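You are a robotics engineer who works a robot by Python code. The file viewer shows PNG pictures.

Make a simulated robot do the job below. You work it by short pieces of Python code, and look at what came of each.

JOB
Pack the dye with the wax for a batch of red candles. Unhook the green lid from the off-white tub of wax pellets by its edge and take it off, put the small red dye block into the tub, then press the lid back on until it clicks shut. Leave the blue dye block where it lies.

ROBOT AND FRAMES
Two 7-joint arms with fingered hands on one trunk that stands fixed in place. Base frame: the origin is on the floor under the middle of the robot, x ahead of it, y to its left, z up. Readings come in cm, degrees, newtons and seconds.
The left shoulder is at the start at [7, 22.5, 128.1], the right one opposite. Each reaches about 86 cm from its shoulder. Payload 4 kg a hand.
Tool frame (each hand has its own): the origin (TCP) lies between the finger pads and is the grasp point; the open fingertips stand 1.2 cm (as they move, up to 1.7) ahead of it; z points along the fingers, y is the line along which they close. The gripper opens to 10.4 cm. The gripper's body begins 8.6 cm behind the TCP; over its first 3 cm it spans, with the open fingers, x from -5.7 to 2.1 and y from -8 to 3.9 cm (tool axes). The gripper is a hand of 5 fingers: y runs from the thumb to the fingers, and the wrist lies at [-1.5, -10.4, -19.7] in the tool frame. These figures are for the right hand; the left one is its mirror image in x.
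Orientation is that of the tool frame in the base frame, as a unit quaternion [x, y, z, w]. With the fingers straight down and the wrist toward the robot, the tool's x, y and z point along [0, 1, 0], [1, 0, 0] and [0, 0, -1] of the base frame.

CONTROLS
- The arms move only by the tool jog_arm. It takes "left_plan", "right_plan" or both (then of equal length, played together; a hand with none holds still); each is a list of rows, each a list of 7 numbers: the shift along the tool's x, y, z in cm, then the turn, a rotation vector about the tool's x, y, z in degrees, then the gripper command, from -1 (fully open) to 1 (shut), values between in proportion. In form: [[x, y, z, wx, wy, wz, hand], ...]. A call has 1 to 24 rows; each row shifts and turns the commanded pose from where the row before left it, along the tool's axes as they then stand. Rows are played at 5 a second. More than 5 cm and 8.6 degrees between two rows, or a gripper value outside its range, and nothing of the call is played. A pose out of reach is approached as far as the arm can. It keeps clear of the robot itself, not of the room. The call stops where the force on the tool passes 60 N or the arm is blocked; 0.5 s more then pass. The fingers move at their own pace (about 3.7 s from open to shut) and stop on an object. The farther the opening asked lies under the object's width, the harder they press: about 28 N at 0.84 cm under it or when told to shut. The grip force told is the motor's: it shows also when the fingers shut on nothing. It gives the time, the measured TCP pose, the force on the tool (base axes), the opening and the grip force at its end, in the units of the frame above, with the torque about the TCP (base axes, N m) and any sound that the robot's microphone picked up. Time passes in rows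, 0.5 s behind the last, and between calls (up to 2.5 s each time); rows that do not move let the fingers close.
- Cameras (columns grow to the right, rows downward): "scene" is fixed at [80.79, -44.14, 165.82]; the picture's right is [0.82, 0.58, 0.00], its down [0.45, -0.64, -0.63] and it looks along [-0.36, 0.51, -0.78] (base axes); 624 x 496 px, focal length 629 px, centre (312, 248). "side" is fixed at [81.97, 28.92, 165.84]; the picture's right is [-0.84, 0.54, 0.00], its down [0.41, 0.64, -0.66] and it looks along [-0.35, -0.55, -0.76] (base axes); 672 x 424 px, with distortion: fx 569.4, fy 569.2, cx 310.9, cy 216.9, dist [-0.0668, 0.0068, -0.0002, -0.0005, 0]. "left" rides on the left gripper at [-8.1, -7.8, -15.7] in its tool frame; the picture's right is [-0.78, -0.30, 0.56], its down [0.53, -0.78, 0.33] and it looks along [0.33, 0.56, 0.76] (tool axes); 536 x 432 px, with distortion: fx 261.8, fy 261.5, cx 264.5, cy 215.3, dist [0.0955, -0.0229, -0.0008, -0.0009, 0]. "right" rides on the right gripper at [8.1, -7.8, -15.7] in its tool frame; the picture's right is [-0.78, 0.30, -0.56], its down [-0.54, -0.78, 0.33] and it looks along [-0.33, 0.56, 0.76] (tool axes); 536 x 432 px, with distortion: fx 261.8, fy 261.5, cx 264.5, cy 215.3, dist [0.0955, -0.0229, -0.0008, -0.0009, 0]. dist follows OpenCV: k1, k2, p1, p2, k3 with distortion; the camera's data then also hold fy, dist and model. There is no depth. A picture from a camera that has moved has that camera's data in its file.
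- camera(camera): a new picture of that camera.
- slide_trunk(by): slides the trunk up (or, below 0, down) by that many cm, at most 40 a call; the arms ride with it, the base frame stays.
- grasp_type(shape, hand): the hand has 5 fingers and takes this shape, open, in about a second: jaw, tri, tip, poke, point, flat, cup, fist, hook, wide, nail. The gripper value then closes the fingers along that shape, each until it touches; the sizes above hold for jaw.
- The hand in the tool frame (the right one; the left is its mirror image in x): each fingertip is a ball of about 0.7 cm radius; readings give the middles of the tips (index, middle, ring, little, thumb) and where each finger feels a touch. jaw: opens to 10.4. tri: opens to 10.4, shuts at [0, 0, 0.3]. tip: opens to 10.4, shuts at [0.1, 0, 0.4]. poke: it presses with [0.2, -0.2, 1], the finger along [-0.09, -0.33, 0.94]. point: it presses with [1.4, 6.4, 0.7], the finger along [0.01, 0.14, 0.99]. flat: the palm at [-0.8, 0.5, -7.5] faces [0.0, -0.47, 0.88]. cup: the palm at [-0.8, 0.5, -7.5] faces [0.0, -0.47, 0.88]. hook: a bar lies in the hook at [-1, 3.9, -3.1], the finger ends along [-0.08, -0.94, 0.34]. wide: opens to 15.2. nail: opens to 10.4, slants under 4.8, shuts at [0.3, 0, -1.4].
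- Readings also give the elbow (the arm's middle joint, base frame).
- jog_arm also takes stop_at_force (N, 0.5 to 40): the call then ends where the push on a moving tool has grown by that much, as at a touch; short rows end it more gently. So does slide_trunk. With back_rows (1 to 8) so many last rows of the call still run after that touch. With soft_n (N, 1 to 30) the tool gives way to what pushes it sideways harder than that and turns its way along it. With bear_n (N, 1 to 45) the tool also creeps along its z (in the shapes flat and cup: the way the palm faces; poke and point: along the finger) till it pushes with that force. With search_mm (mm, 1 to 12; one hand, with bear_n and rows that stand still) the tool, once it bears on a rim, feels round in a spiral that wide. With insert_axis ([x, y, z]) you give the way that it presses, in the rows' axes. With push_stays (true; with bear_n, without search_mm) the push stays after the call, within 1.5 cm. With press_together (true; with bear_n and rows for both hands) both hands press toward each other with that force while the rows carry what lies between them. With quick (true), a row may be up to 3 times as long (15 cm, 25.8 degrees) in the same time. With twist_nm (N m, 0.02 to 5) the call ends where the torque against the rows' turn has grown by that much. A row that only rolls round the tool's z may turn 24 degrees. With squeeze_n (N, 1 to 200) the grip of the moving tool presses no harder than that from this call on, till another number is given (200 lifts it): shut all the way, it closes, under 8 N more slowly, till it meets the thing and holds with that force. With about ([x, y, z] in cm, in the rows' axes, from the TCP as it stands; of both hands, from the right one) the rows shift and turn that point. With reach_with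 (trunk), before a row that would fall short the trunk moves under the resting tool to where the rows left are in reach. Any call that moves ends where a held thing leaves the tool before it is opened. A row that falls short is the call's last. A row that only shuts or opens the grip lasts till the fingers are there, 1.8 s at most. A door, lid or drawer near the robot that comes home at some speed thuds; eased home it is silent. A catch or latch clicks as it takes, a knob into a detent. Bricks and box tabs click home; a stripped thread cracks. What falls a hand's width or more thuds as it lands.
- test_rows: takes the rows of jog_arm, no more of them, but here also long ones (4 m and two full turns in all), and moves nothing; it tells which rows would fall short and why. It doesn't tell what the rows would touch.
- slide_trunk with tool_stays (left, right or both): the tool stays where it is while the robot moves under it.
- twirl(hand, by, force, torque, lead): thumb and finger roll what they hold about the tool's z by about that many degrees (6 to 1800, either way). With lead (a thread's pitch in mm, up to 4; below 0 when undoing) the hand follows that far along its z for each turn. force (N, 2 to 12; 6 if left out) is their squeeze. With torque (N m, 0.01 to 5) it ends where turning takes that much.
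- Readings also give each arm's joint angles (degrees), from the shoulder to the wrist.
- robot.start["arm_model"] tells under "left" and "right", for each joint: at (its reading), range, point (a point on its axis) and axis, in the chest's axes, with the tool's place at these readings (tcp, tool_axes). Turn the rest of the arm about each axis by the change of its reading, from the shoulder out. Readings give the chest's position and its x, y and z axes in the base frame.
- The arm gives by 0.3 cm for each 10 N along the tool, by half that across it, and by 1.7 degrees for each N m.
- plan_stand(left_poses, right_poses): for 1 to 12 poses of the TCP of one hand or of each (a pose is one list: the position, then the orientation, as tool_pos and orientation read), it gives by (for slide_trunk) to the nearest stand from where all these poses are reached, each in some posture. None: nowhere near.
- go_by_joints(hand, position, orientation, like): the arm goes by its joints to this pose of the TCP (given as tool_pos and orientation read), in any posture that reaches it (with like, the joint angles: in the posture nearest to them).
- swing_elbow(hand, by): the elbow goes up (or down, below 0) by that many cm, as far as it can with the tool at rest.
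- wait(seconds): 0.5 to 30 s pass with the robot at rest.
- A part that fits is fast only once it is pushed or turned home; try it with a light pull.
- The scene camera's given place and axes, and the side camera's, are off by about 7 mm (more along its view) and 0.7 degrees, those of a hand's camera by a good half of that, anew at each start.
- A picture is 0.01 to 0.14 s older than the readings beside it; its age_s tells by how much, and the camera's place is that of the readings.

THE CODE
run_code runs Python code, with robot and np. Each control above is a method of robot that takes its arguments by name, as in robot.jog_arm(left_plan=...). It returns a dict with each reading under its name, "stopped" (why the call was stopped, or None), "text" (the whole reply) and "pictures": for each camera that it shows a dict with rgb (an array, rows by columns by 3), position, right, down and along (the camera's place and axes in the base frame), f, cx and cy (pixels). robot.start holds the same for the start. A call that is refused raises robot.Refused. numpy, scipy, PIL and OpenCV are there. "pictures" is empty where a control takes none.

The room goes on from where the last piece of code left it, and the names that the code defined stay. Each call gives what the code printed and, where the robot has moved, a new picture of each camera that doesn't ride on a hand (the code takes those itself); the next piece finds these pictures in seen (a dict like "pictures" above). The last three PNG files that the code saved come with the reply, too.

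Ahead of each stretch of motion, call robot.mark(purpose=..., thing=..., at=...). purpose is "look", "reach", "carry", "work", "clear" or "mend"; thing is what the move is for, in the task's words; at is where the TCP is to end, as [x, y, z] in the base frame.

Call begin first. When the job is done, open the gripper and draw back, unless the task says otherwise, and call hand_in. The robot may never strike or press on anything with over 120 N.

Request:
begin()

```text
The code runs in /workdir/runs/start0.
time_s: 0.0
left_tool_pos: [52.72, 11.35, 123.46]
left_orientation: [0.707, 0.707, -0.001, -0.001]
left_force: [0.5, -0.3, 0.2]
left_torque: [0.01, -0.02, 0.02]
left_width: 10.37
left_gripper_force: 0.0
left_shape: jaw
left_fingertips: [[-0.62, 5.83, 0.33], [1.11, 5.89, 0.44], [2.88, 6.03, -0.07], [4.26, 5.67, -1.87], [0.0, -5.98, 0.23]]
left_joint angles: [106.9, 38.7, -82.5, 111.1, -106.4, 90.7, -108.6]
left_elbow: [32.55, 41.67, 136.09]
right_tool_pos: [47.54, -25.73, 119.22]
right_orientation: [0.707, 0.707, 0.001, 0.0]
right_force: [0.8, 1.3, -0.3]
right_torque: [0.02, 0.0, 0.01]
right_width: 10.37
right_gripper_force: 0.0
right_shape: jaw
right_fingertips: [[0.56, 5.86, 0.33], [-1.13, 5.89, 0.44], [-2.9, 5.89, 0.03], [-4.22, 5.73, -1.8], [0.0, -5.86, 0.21]]
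right_joint angles: [63.0, 55.9, -33.3, 126.6, 63.5, -105.5, 50.2]
right_elbow: [25.01, -49.04, 121.03]
trunk travel left (down, up): [-77.6, 16.4]
chest position: [0.05, -0.01, 128.0]
chest axes: [[1.0, -0.0002, -0.0002], [0.0002, 1.0, 0.0001], [0.0002, -0.0001, 1.0]]
at 0 s; pictures: scene, side
```

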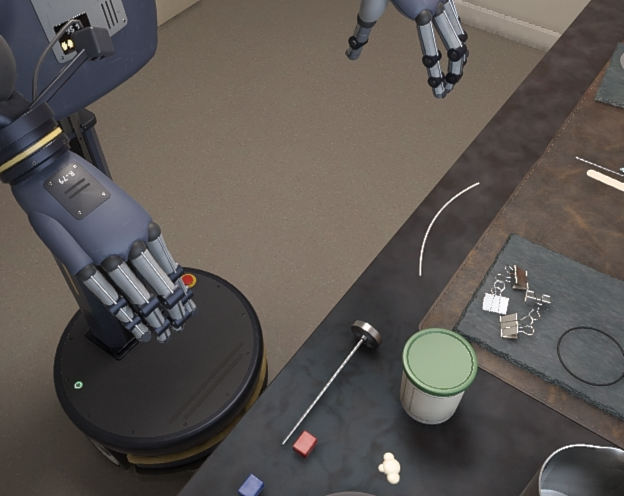

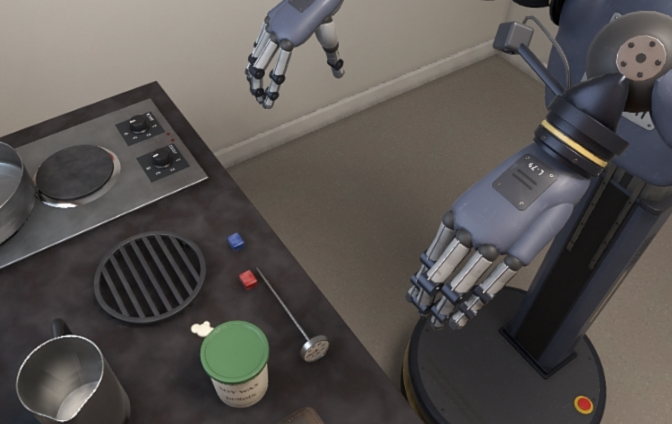

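```python
import numpy as np, cv2
from PIL import Image
print(robot.start.keys())
print(robot.start['arm_model'])
P={}
for c in ['scene','side','left','right']:
    r=robot.camera(camera=c)
    P[c]=r['pictures'][c]
    print(c,{k:v for k,v in P[c].items() if k!='rgb'})
def crop(p,box,s,name):
    im=Image.fromarray(p['rgb'] if isinstance(p,dict) else p).crop(box)
    im=im.resize((im.width*s,im.height*s),Image.BICUBIC); im.save(name)
crop(P['scene'],(380,310,500,440),8,'a.png')
crop(P['side'],(180,300,300,424),8,'b.png')
Image.fromarray(np.hstack([P['left']['rgb'],P['right']['rgb']])).save('c.png')
```

```text
dict_keys(['stopped', 'text', 'time_s', 'left_tool_pos', 'left_orientation', 'left_force', 'left_torque', 'left_width', 'left_gripper_force', 'left_shape', 'left_fingertips', 'left_joint angles', 'left_elbow', 'right_tool_pos', 'right_orientation', 'right_force', 'right_torque', 'right_width', 'right_gripper_force', 'right_shape', 'right_fingertips', 'right_joint angles', 'right_elbow', 'trunk travel left (down, up)', 'chest position', 'chest axes', 'pictures', 'arm_model'])
{'left': {'at': [106.88, 38.68, -82.48, 111.15, -106.4, 90.74, -108.64], 'range': [[-66.0, 170.0], [-23.0, 147.0], [-147.0, 147.0], [2.0, 144.0], [-164.0, 164.0], [-115.0, 115.0], [-172.0, 172.0]], 'point': [[6.98, 15.51, 0.01], [6.98, 22.51, 0.01], [14.37, 28.69, 2.25], [32.74, 41.58, 8.1], [36.99, 32.79, 10.76], [42.22, 12.83, 15.03], [45.53, 12.83, 10.64]], 'axis': [[0.0, -1.0, 0.0001], [-0.2905, 0.0001, 0.9569], [-0.747, -0.625, -0.2267], [0.3663, -0.1023, -0.9249], [-0.248, 0.9473, -0.203], [0.7569, 0.3203, 0.5697], [-0.6014, 0.0002, 0.799]], 'slides': [False, False, False, False, False, False, False], 'tcp': [52.65, 11.32, -4.69], 'tool_axes': [[-0.0004, 1.0, -0.0005], [1.0, 0.0004, -0.0005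], [-0.0005, -0.0005, -1.0]]}, 'right': {'at': [63.02, 55.88, -33.34, 126.62, 63.51, -105.45, 50.25], 'range': [[-66.0, 170.0], [-23.0, 147.0], [-147.0, 147.0], [2.0, 144.0], [-164.0, 164.0], [-115.0, 115.0], [-172.0, 172.0]], 'point': [[6.98, -15.49, 0.01], [6.98, -22.49, 0.01], [11.93, -30.69, -2.51], [25.04, -49.2, -7.31], [30.07, -42.8, -1.29], [37.05, -27.18, 11.02], [40.37, -27.18, 6.63]], 'axis': [[0.0, -1.0, 0.0001], [-0.4536, -0.0001, -0.8912], [0.4999, -0.8279, -0.2544], [-0.3671, -0.4686, 0.8035], [0.3314, 0.7413, 0.5837], [0.6141, -0.6391, 0.463], [0.602, 0.0001, -0.7985]], 'slides': [False, False, False, False, False, False, False], 'tcp': [47.5, -25.68, -8.7], 'tool_axes': [[-0.0004, 1.0, -0.0002], [1.0, 0.0004, 0.0003], [0.0003, -0.0002, -1.0]]}}
scene {'position': array([ 80.79, -44.14, 165.82]), 'right': array([0.8176, 0.5757, 0.    ]), 'down': array([ 0.448 , -0.6363, -0.628 ]), 'along': array([-0.3616,  0.5135, -0.7782]), 'f': 629.2, 'cx': 312.0, 'cy': 248.0, 'age_s': 0.019}
side {'position': array([ 81.97,  28.92, 165.84]), 'right': array([-0.8418,  0.5397,  0.    ]), 'down': array([ 0.4077,  0.6359, -0.6553]), 'along': array([-0.3537, -0.5516, -0.7554]), 'f': 569.4, 'cx': 310.9, 'cy': 216.9, 'fy': 569.2, 'dist': array([-0.0668,  0.0068, -0.0002, -0.0005,  0.    ]), 'model': 'radial', 'age_s': 0.02}
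left {'position': array([ 44.93,   3.08, 139.16]), 'right': array([-0.2981, -0.7754, -0.5567]), 'down': array([-0.7765,  0.5361, -0.3311]), 'along': array([ 0.5551,  0.3336, -0.7619]), 'f': 261.8, 'cx': 264.5, 'cy': 215.3, 'fy': 261.5, 'dist': array([ 0.0955, -0.0229, -0.0008, -0.0009,  0.    ]), 'model': 'radial', 'age_s': 0.036}
right {'position': array([ 39.66, -17.62, 135.12]), 'right': array([ 0.2961, -0.7761,  0.5568]), 'down': array([-0.7773, -0.5345, -0.3317]), 'along': array([ 0.5551, -0.3346, -0.7616]), 'f': 261.8, 'cx': 264.5, 'cy': 215.3, 'fy': 261.5, 'dist': array([ 0.0955, -0.0229, -0.0008, -0.0009,  0.    ]), 'model': 'radial', 'age_s': 0.021}
at 0 s; pictures: a.png, b.png, c.png
```

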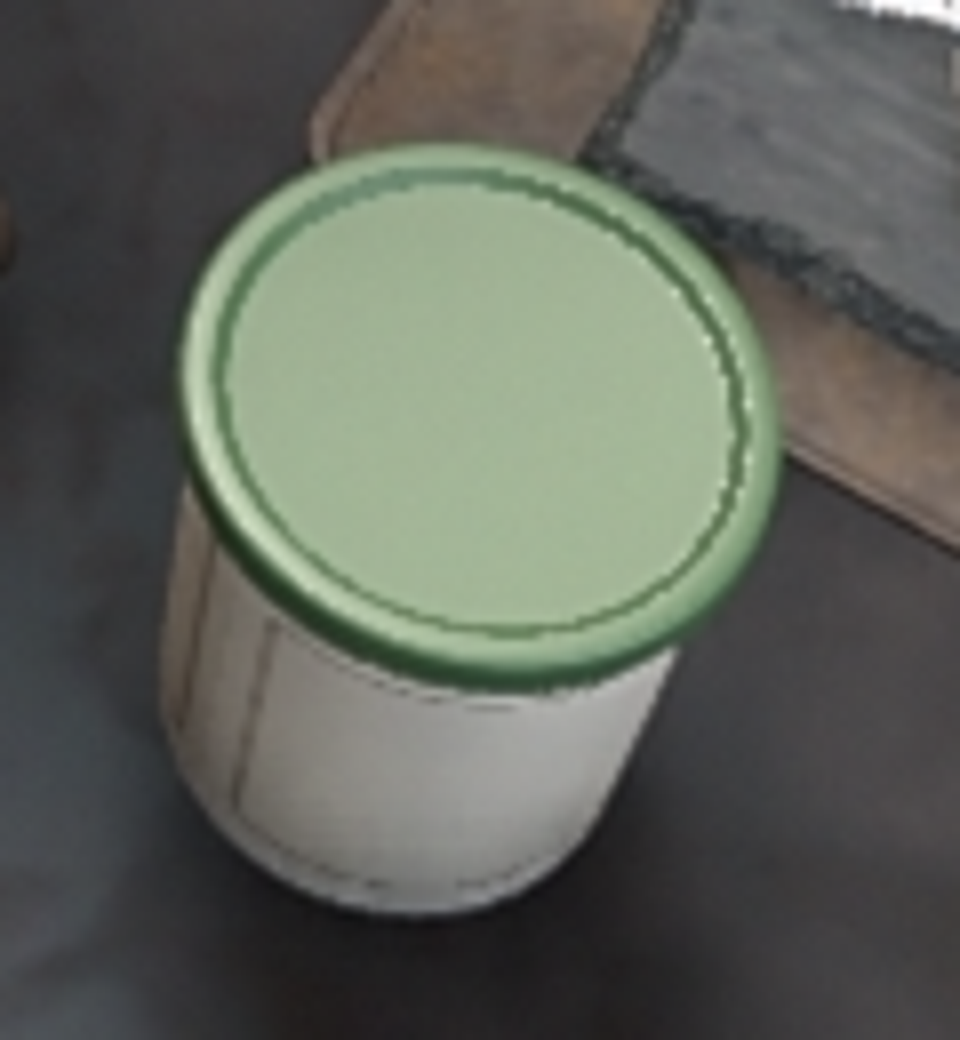

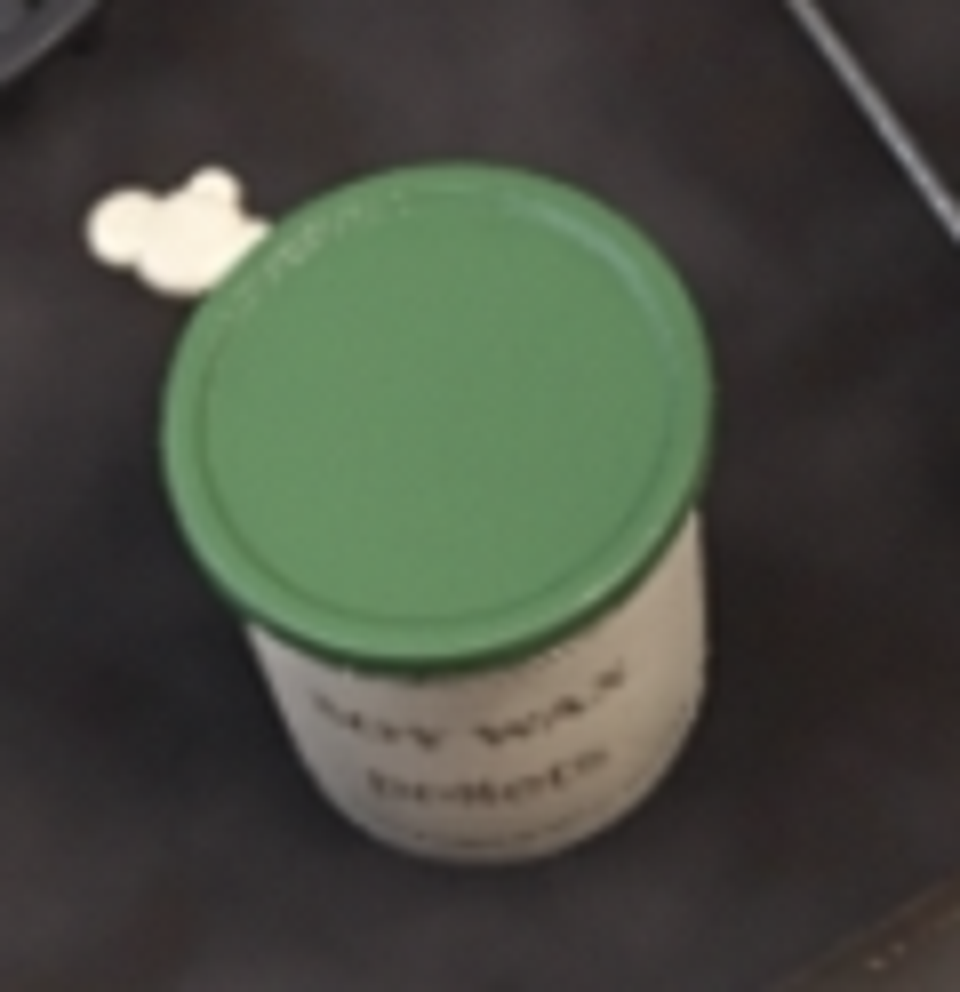

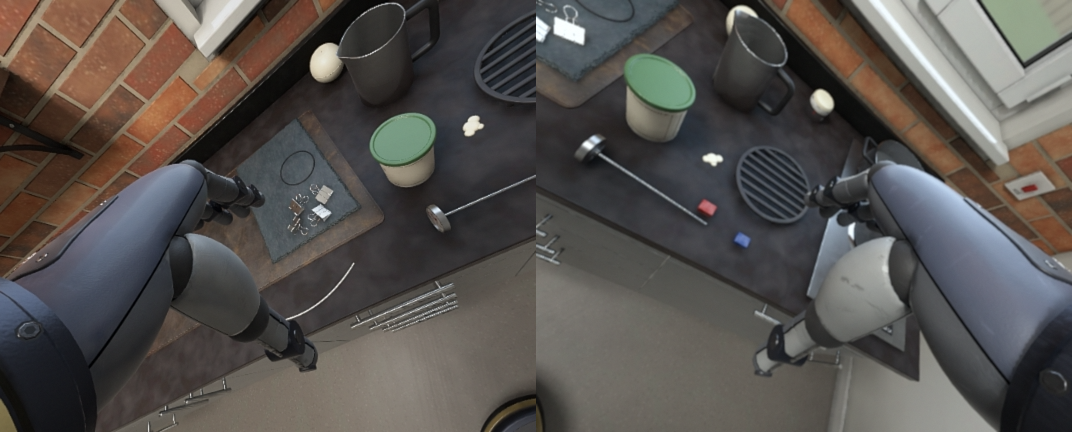

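```python
from scipy.optimize import least_squares
from scipy.spatial.transform import Rotation as Rot
def Kd(p):
    K=np.array([[p['f'],0,p['cx']],[0,p.get('fy',p['f']),p['cy']],[0,0,1.]])
    return K,np.array(p.get('dist',np.zeros(5)),float)
def RM(p):
    M=np.array([p['right'],p['down'],p['along']],float)
    u,s,vt=np.linalg.svd(M); return u@vt
def ray(p,uv):
    K,d=Kd(p)
    n=cv2.undistortPoints(np.array([[uv]],float),K,d)[0,0]
    v=RM(p).T@np.array([n[0],n[1],1]); return np.array(p['position'],float),v/np.linalg.norm(v)
def proj(p,X):
    X=np.atleast_2d(np.array(X,float)); K,d=Kd(p)
    c=(X-p['position'])@RM(p).T
    return cv2.projectPoints(c,np.zeros(3),np.zeros(3),K,d)[0][:,0]
def tri(obs):
    A=np.zeros((3,3));b=np.zeros(3)
    for p,uv in obs:
        o,v=ray(p,uv);M=np.eye(3)-np.outer(v,v);A+=M;b+=M@o
    X=np.linalg.solve(A,b)
    return X,[np.round(proj(p,X)[0]-uv,1) for p,uv in obs]
def onz(p,uv,z):
    o,v=ray(p,uv);return o+v*(z-o[2])/v[2]
S,D,L,R_=P['scene'],P['side'],P['left'],P['right']
print('lid',tri([(S,(440,360)),(D,(235,351)),(L,(403.5,138)),(R_,(659.5-536,81))]))
print('red',tri([(S,(305,444)),(D,(248,279)),(R_,(707-536,208))]))
print('blue',tri([(S,(251,486)),(D,(236,241)),(R_,(742-536,240))]))
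print('wax',tri([(S,(390,468)),(D,(203,329)),(L,(473,126)),(R_,(712-536,159))]))
print('thermo',tri([(S,(366,334)),(D,(314,349)),(L,(438,218)),(R_,(590-536,148))]))
print('thermo tip',tri([(S,(283.5,443)),(D,(258,268)),(R_,(707-536,223))]))
crop(L,(330,70,530,250),5,'a.png')
crop(R_,(20,30,240,260),5,'b.png')
crop(S,(220,300,420,496),5,'c.png')
```

```text
lid (array([71.45679928, -5.39444235, 99.37677077]), [array([-4.8, -3.8]), array([0.7, 1.5]), array([-6.4,  1. ]), array([7.4, 4.7])])
red (array([ 62.3962054 , -20.13935675,  90.17956284]), [array([-2.9, -2.1]), array([0.5, 2.8]), array([ 2.8, -0.6])])
blue (array([ 60.31803978, -28.1355948 ,  90.33801615]), [array([-2.7, -0.7]), array([0.6, 1.7]), array([ 1.3, -1. ])])
wax (array([ 72.28271921, -16.34777605,  89.3257044 ]), [array([-4. , -2.7]), array([0.9, 2.2]), array([-4.2, -0.2]), array([3.5, 1.5])])
thermo (array([60.37656111, -3.24795483, 91.7554118 ]), [array([-3.9, -3. ]), array([2.6, 2.3]), array([-4.1, -0.8]), array([8.4, 2.2])])
thermo tip (array([ 59.99100167, -21.4625118 ,  89.84904855]), [array([-3.2, -2.4]), array([-0.3,  2.7]), array([ 2.3, -0.6])])
at 0 s; pictures: a.png, b.png, c.png
```

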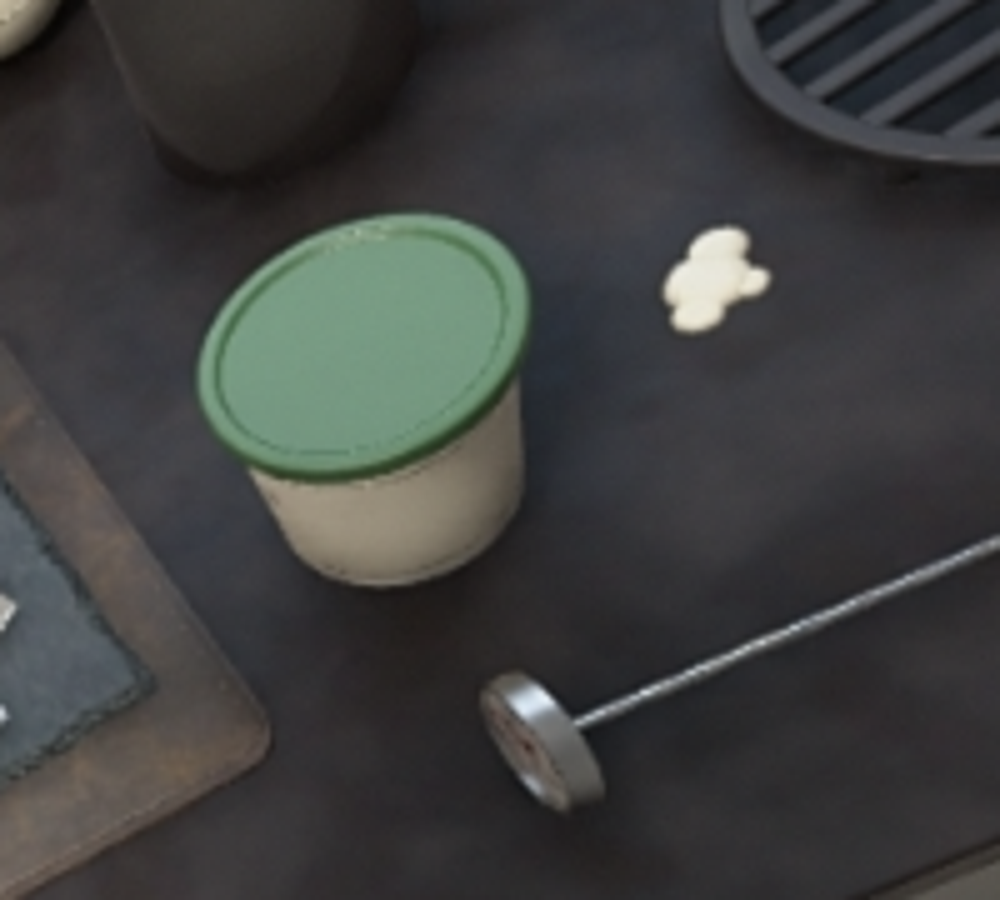

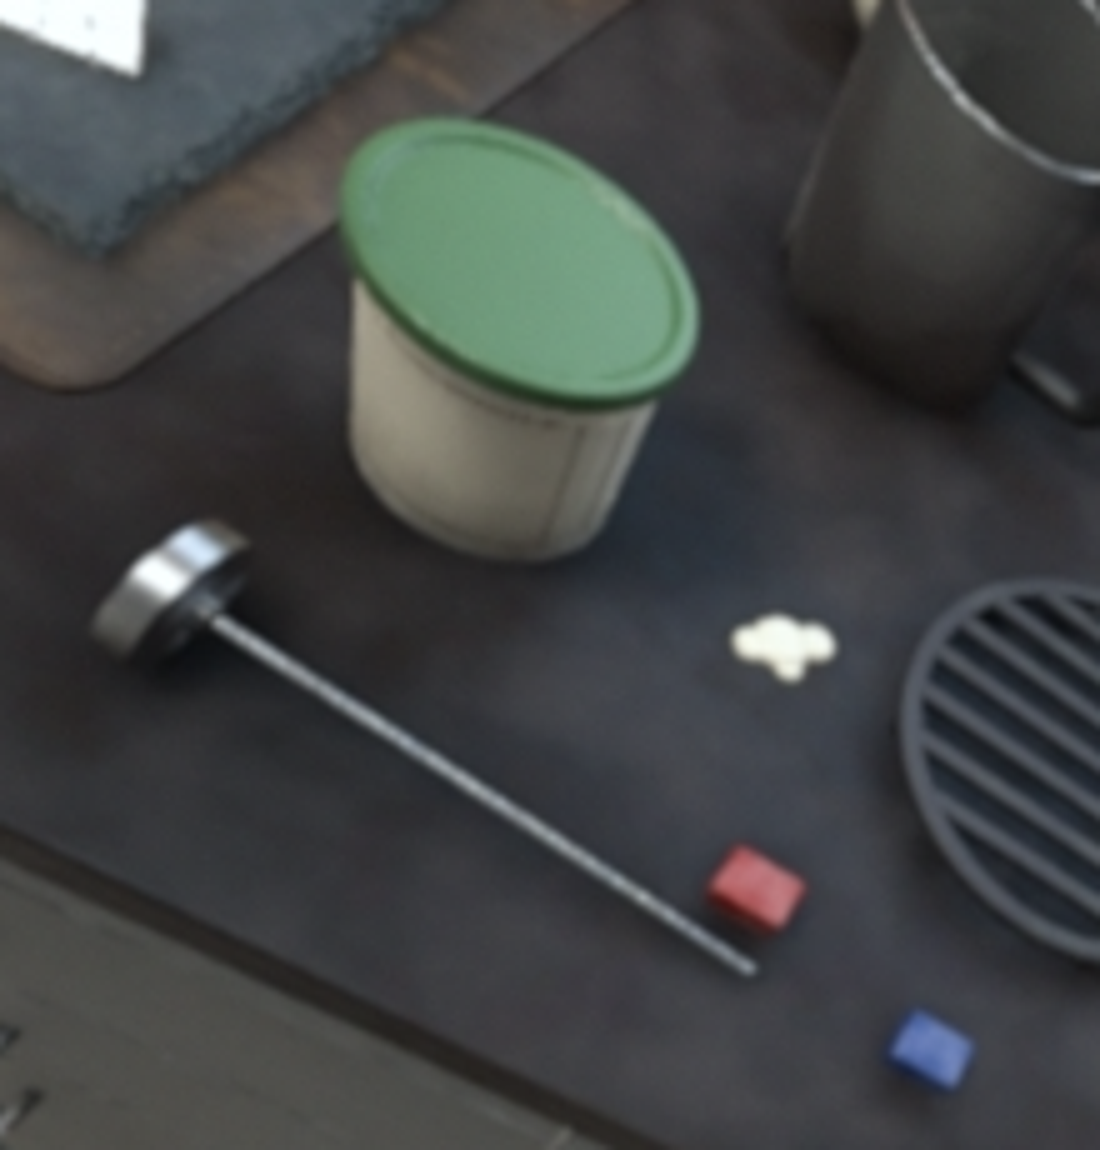

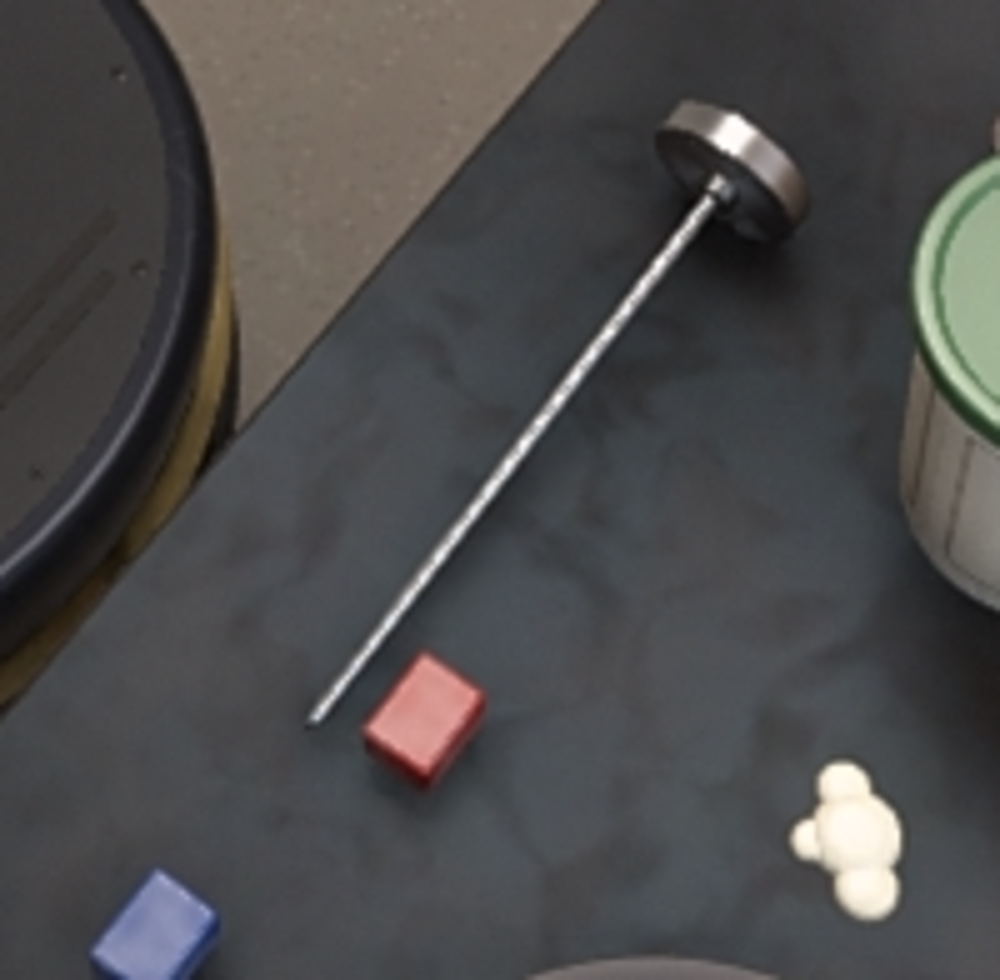

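```python
def avg(c,n=6):
    ps=[robot.camera(camera=c)['pictures'][c] for i in range(n)]
    p=dict(ps[-1]);p['rgb']=np.mean([q['rgb'].astype(float) for q in ps],0).round().astype(np.uint8);return p
S,D,L,R_=[avg(c,3) for c in ['scene','side','left','right']]
from PIL import ImageDraw
def cropg(p,box,s,name,step=10,gam=0.75,pts=None):
    a=(255*(p['rgb']/255.)**gam).astype(np.uint8)
    im=Image.fromarray(a).crop(box)
    im=im.resize((im.width*s,im.height*s),Image.BICUBIC)
    d=ImageDraw.Draw(im)
    for u in range((box[0]//step+1)*step,box[2],step):
        x=(u-box[0]+.5)*s; d.line([(x,0),(x,8)],fill='yellow'); d.text((x-8,10),str(u),fill='yellow')
    for v in range((box[1]//step+1)*step,box[3],step):
        y=(v-box[1]+.5)*s; d.line([(0,y),(8,y)],fill='yellow'); d.text((10,y-5),str(v),fill='yellow')
    if pts is not None:
        for u,v in pts:
            x=(u-box[0]+.5)*s;y=(v-box[1]+.5)*s
            d.ellipse([x-1.5,y-1.5,x+1.5,y+1.5],fill='red')
    if name: im.save(name)
    return im
def pose(r,h):
    return np.array(r[h+'_tool_pos'],float),Rot.from_quat(r[h+'_orientation'])
def tips(r,h):
    p,q=pose(r,h);return p+q.apply(np.array(r[h+'_fingertips']))
st=robot.start
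T=np.vstack([tips(st,'left'),tips(st,'right')])
cropg(S,(0,0,624,496),2,'a.png',50,pts=proj(S,T))
cropg(D,(0,0,672,424),2,'b.png',50,pts=proj(D,T))
cropg(L,(150,0,536,400),3,'c.png',50,pts=proj(L,T[:5]))
```

```text
at 0 s; pictures: a.png, b.png, c.png
```

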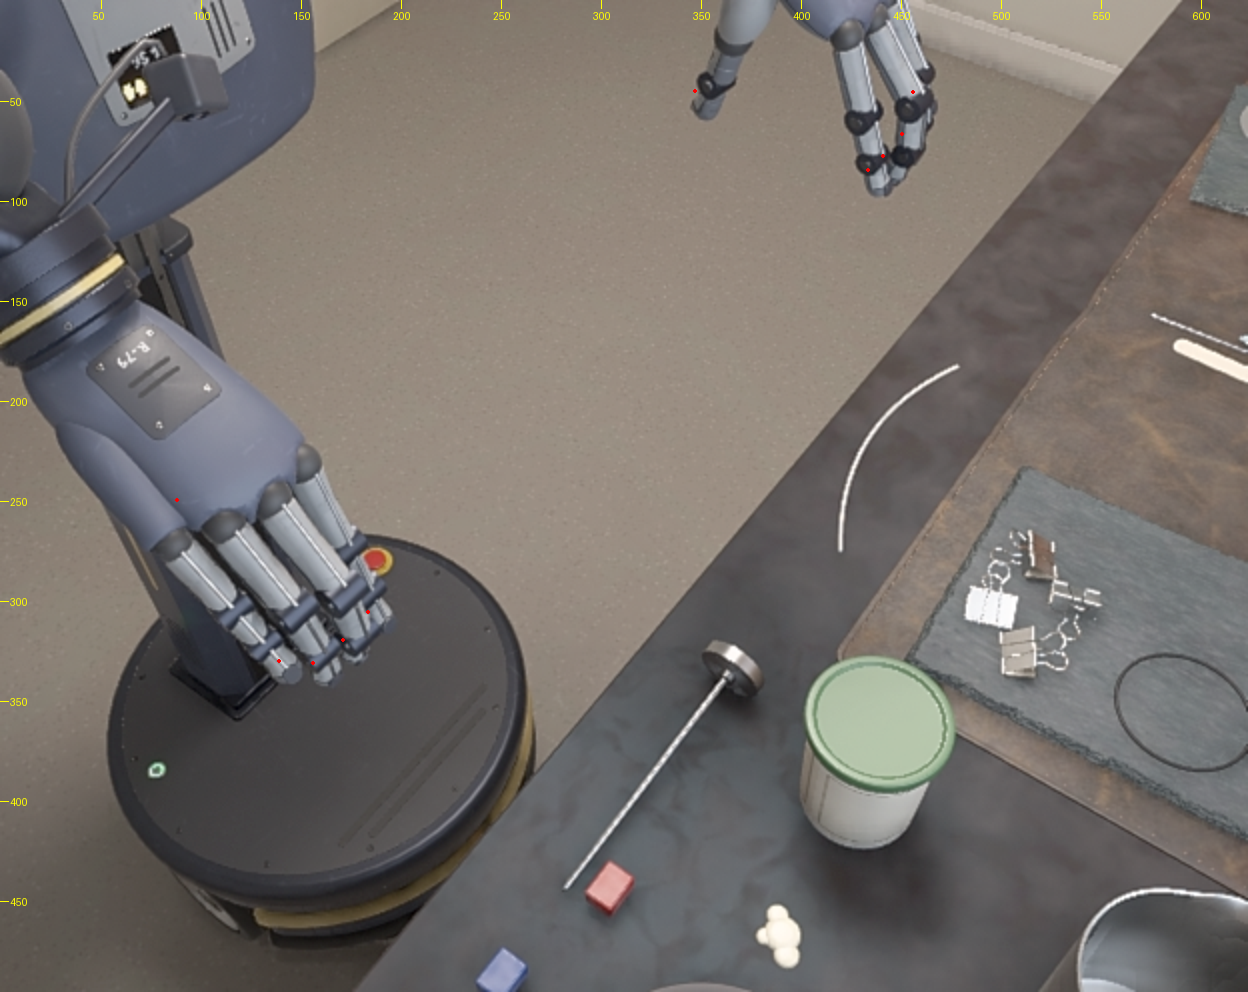

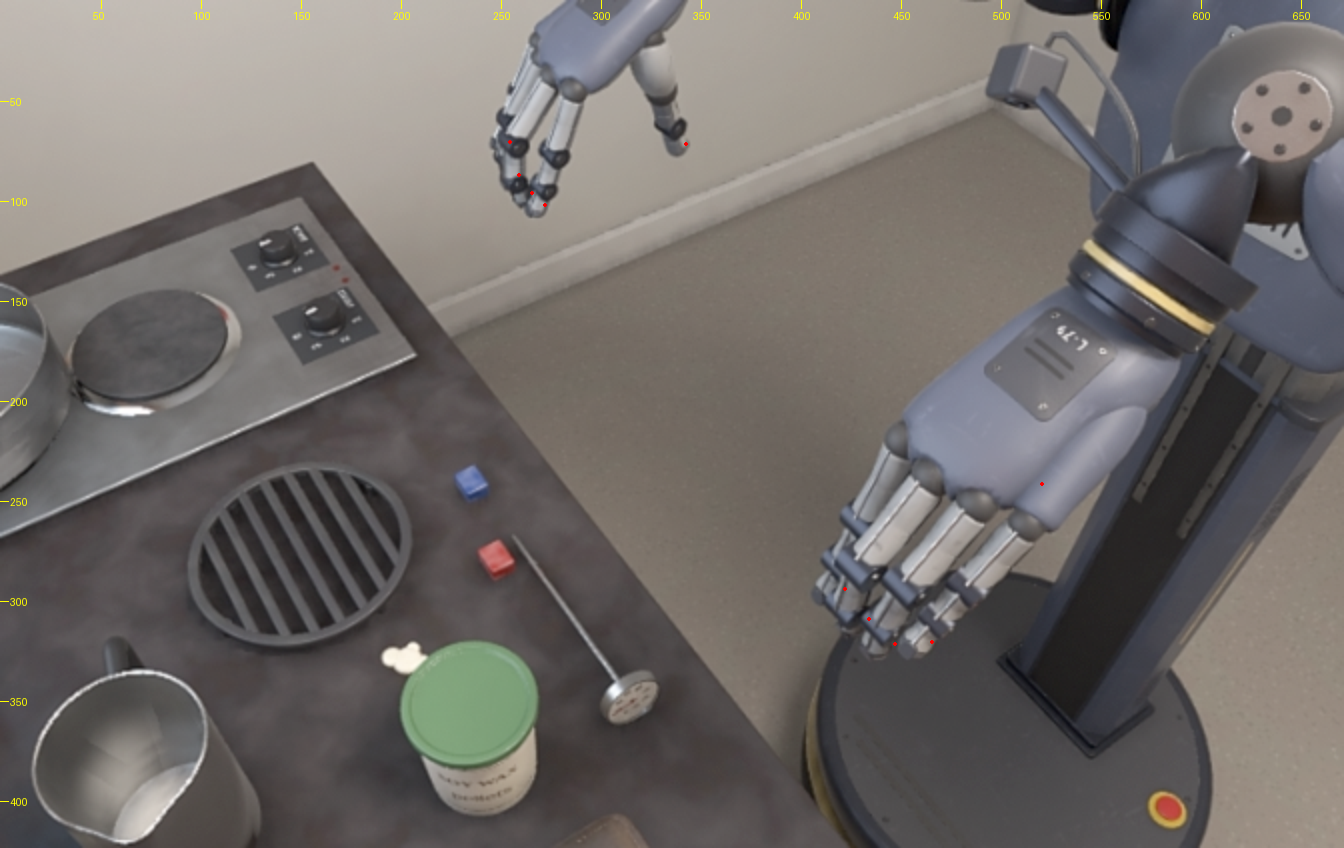

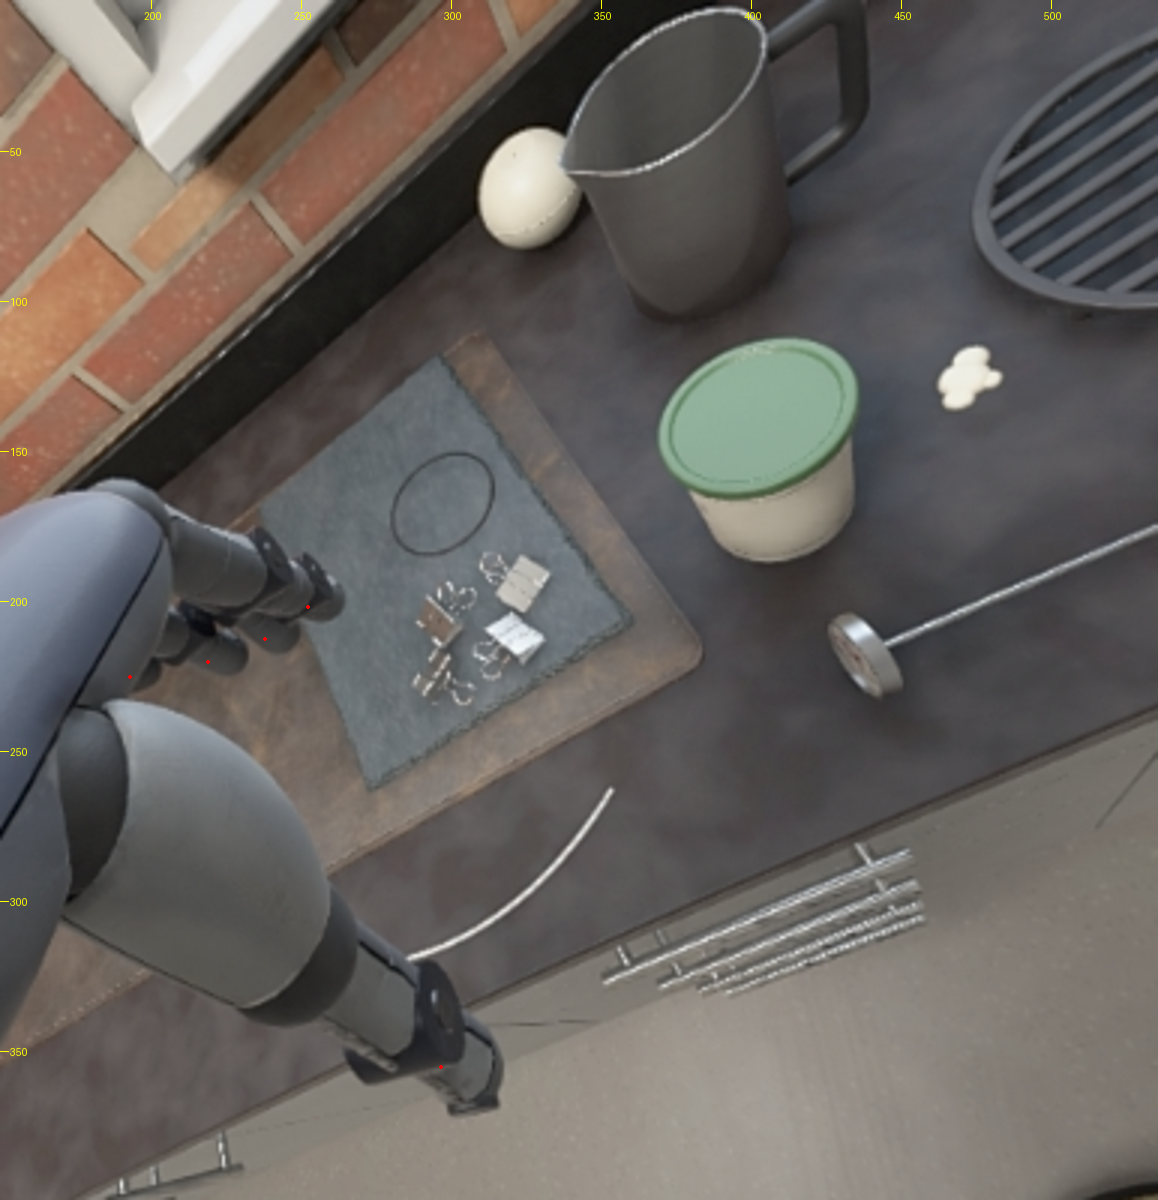

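```python
def mosaic(items,name,cols=4,h=20,s=8):
    W=2*h*s
    rows=(len(items)+cols-1)//cols
    M=Image.new('RGB',(cols*W,rows*W))
    for i,(p,(u,v)) in enumerate(items):
        u=int(u);v=int(v)
        im=cropg(p,(u-h,v-h,u+h,v+h),s,None,10)
        M.paste(im,((i%cols)*W,(i//cols)*W))
    M.save(name)
mosaic([(S,(352,50)),(S,(440,88)),(S,(150,332)),(S,(188,280)),(D,(338,70)),(D,(268,100)),(D,(447,320)),(D,(583,404)),(S,(295,443)),(D,(252,274)),(R_,(171,214)),(S,(365,338))],'a.png')
mosaic([(S,(390,468)),(D,(203,329)),(L,(473,126)),(R_,(176,159)),(S,(251,476)),(D,(236,241)),(R_,(206,240)),(R_,(58,150)),(L,(442,216)),(D,(313,346)),(L,(353,263)),(S,(420,274))],'b.png')
cropg(R_,(0,0,400,400),3,'c.png',50,pts=proj(R_,T[5:]))
```

```text
at 0 s; pictures: a.png, b.png, c.png
```

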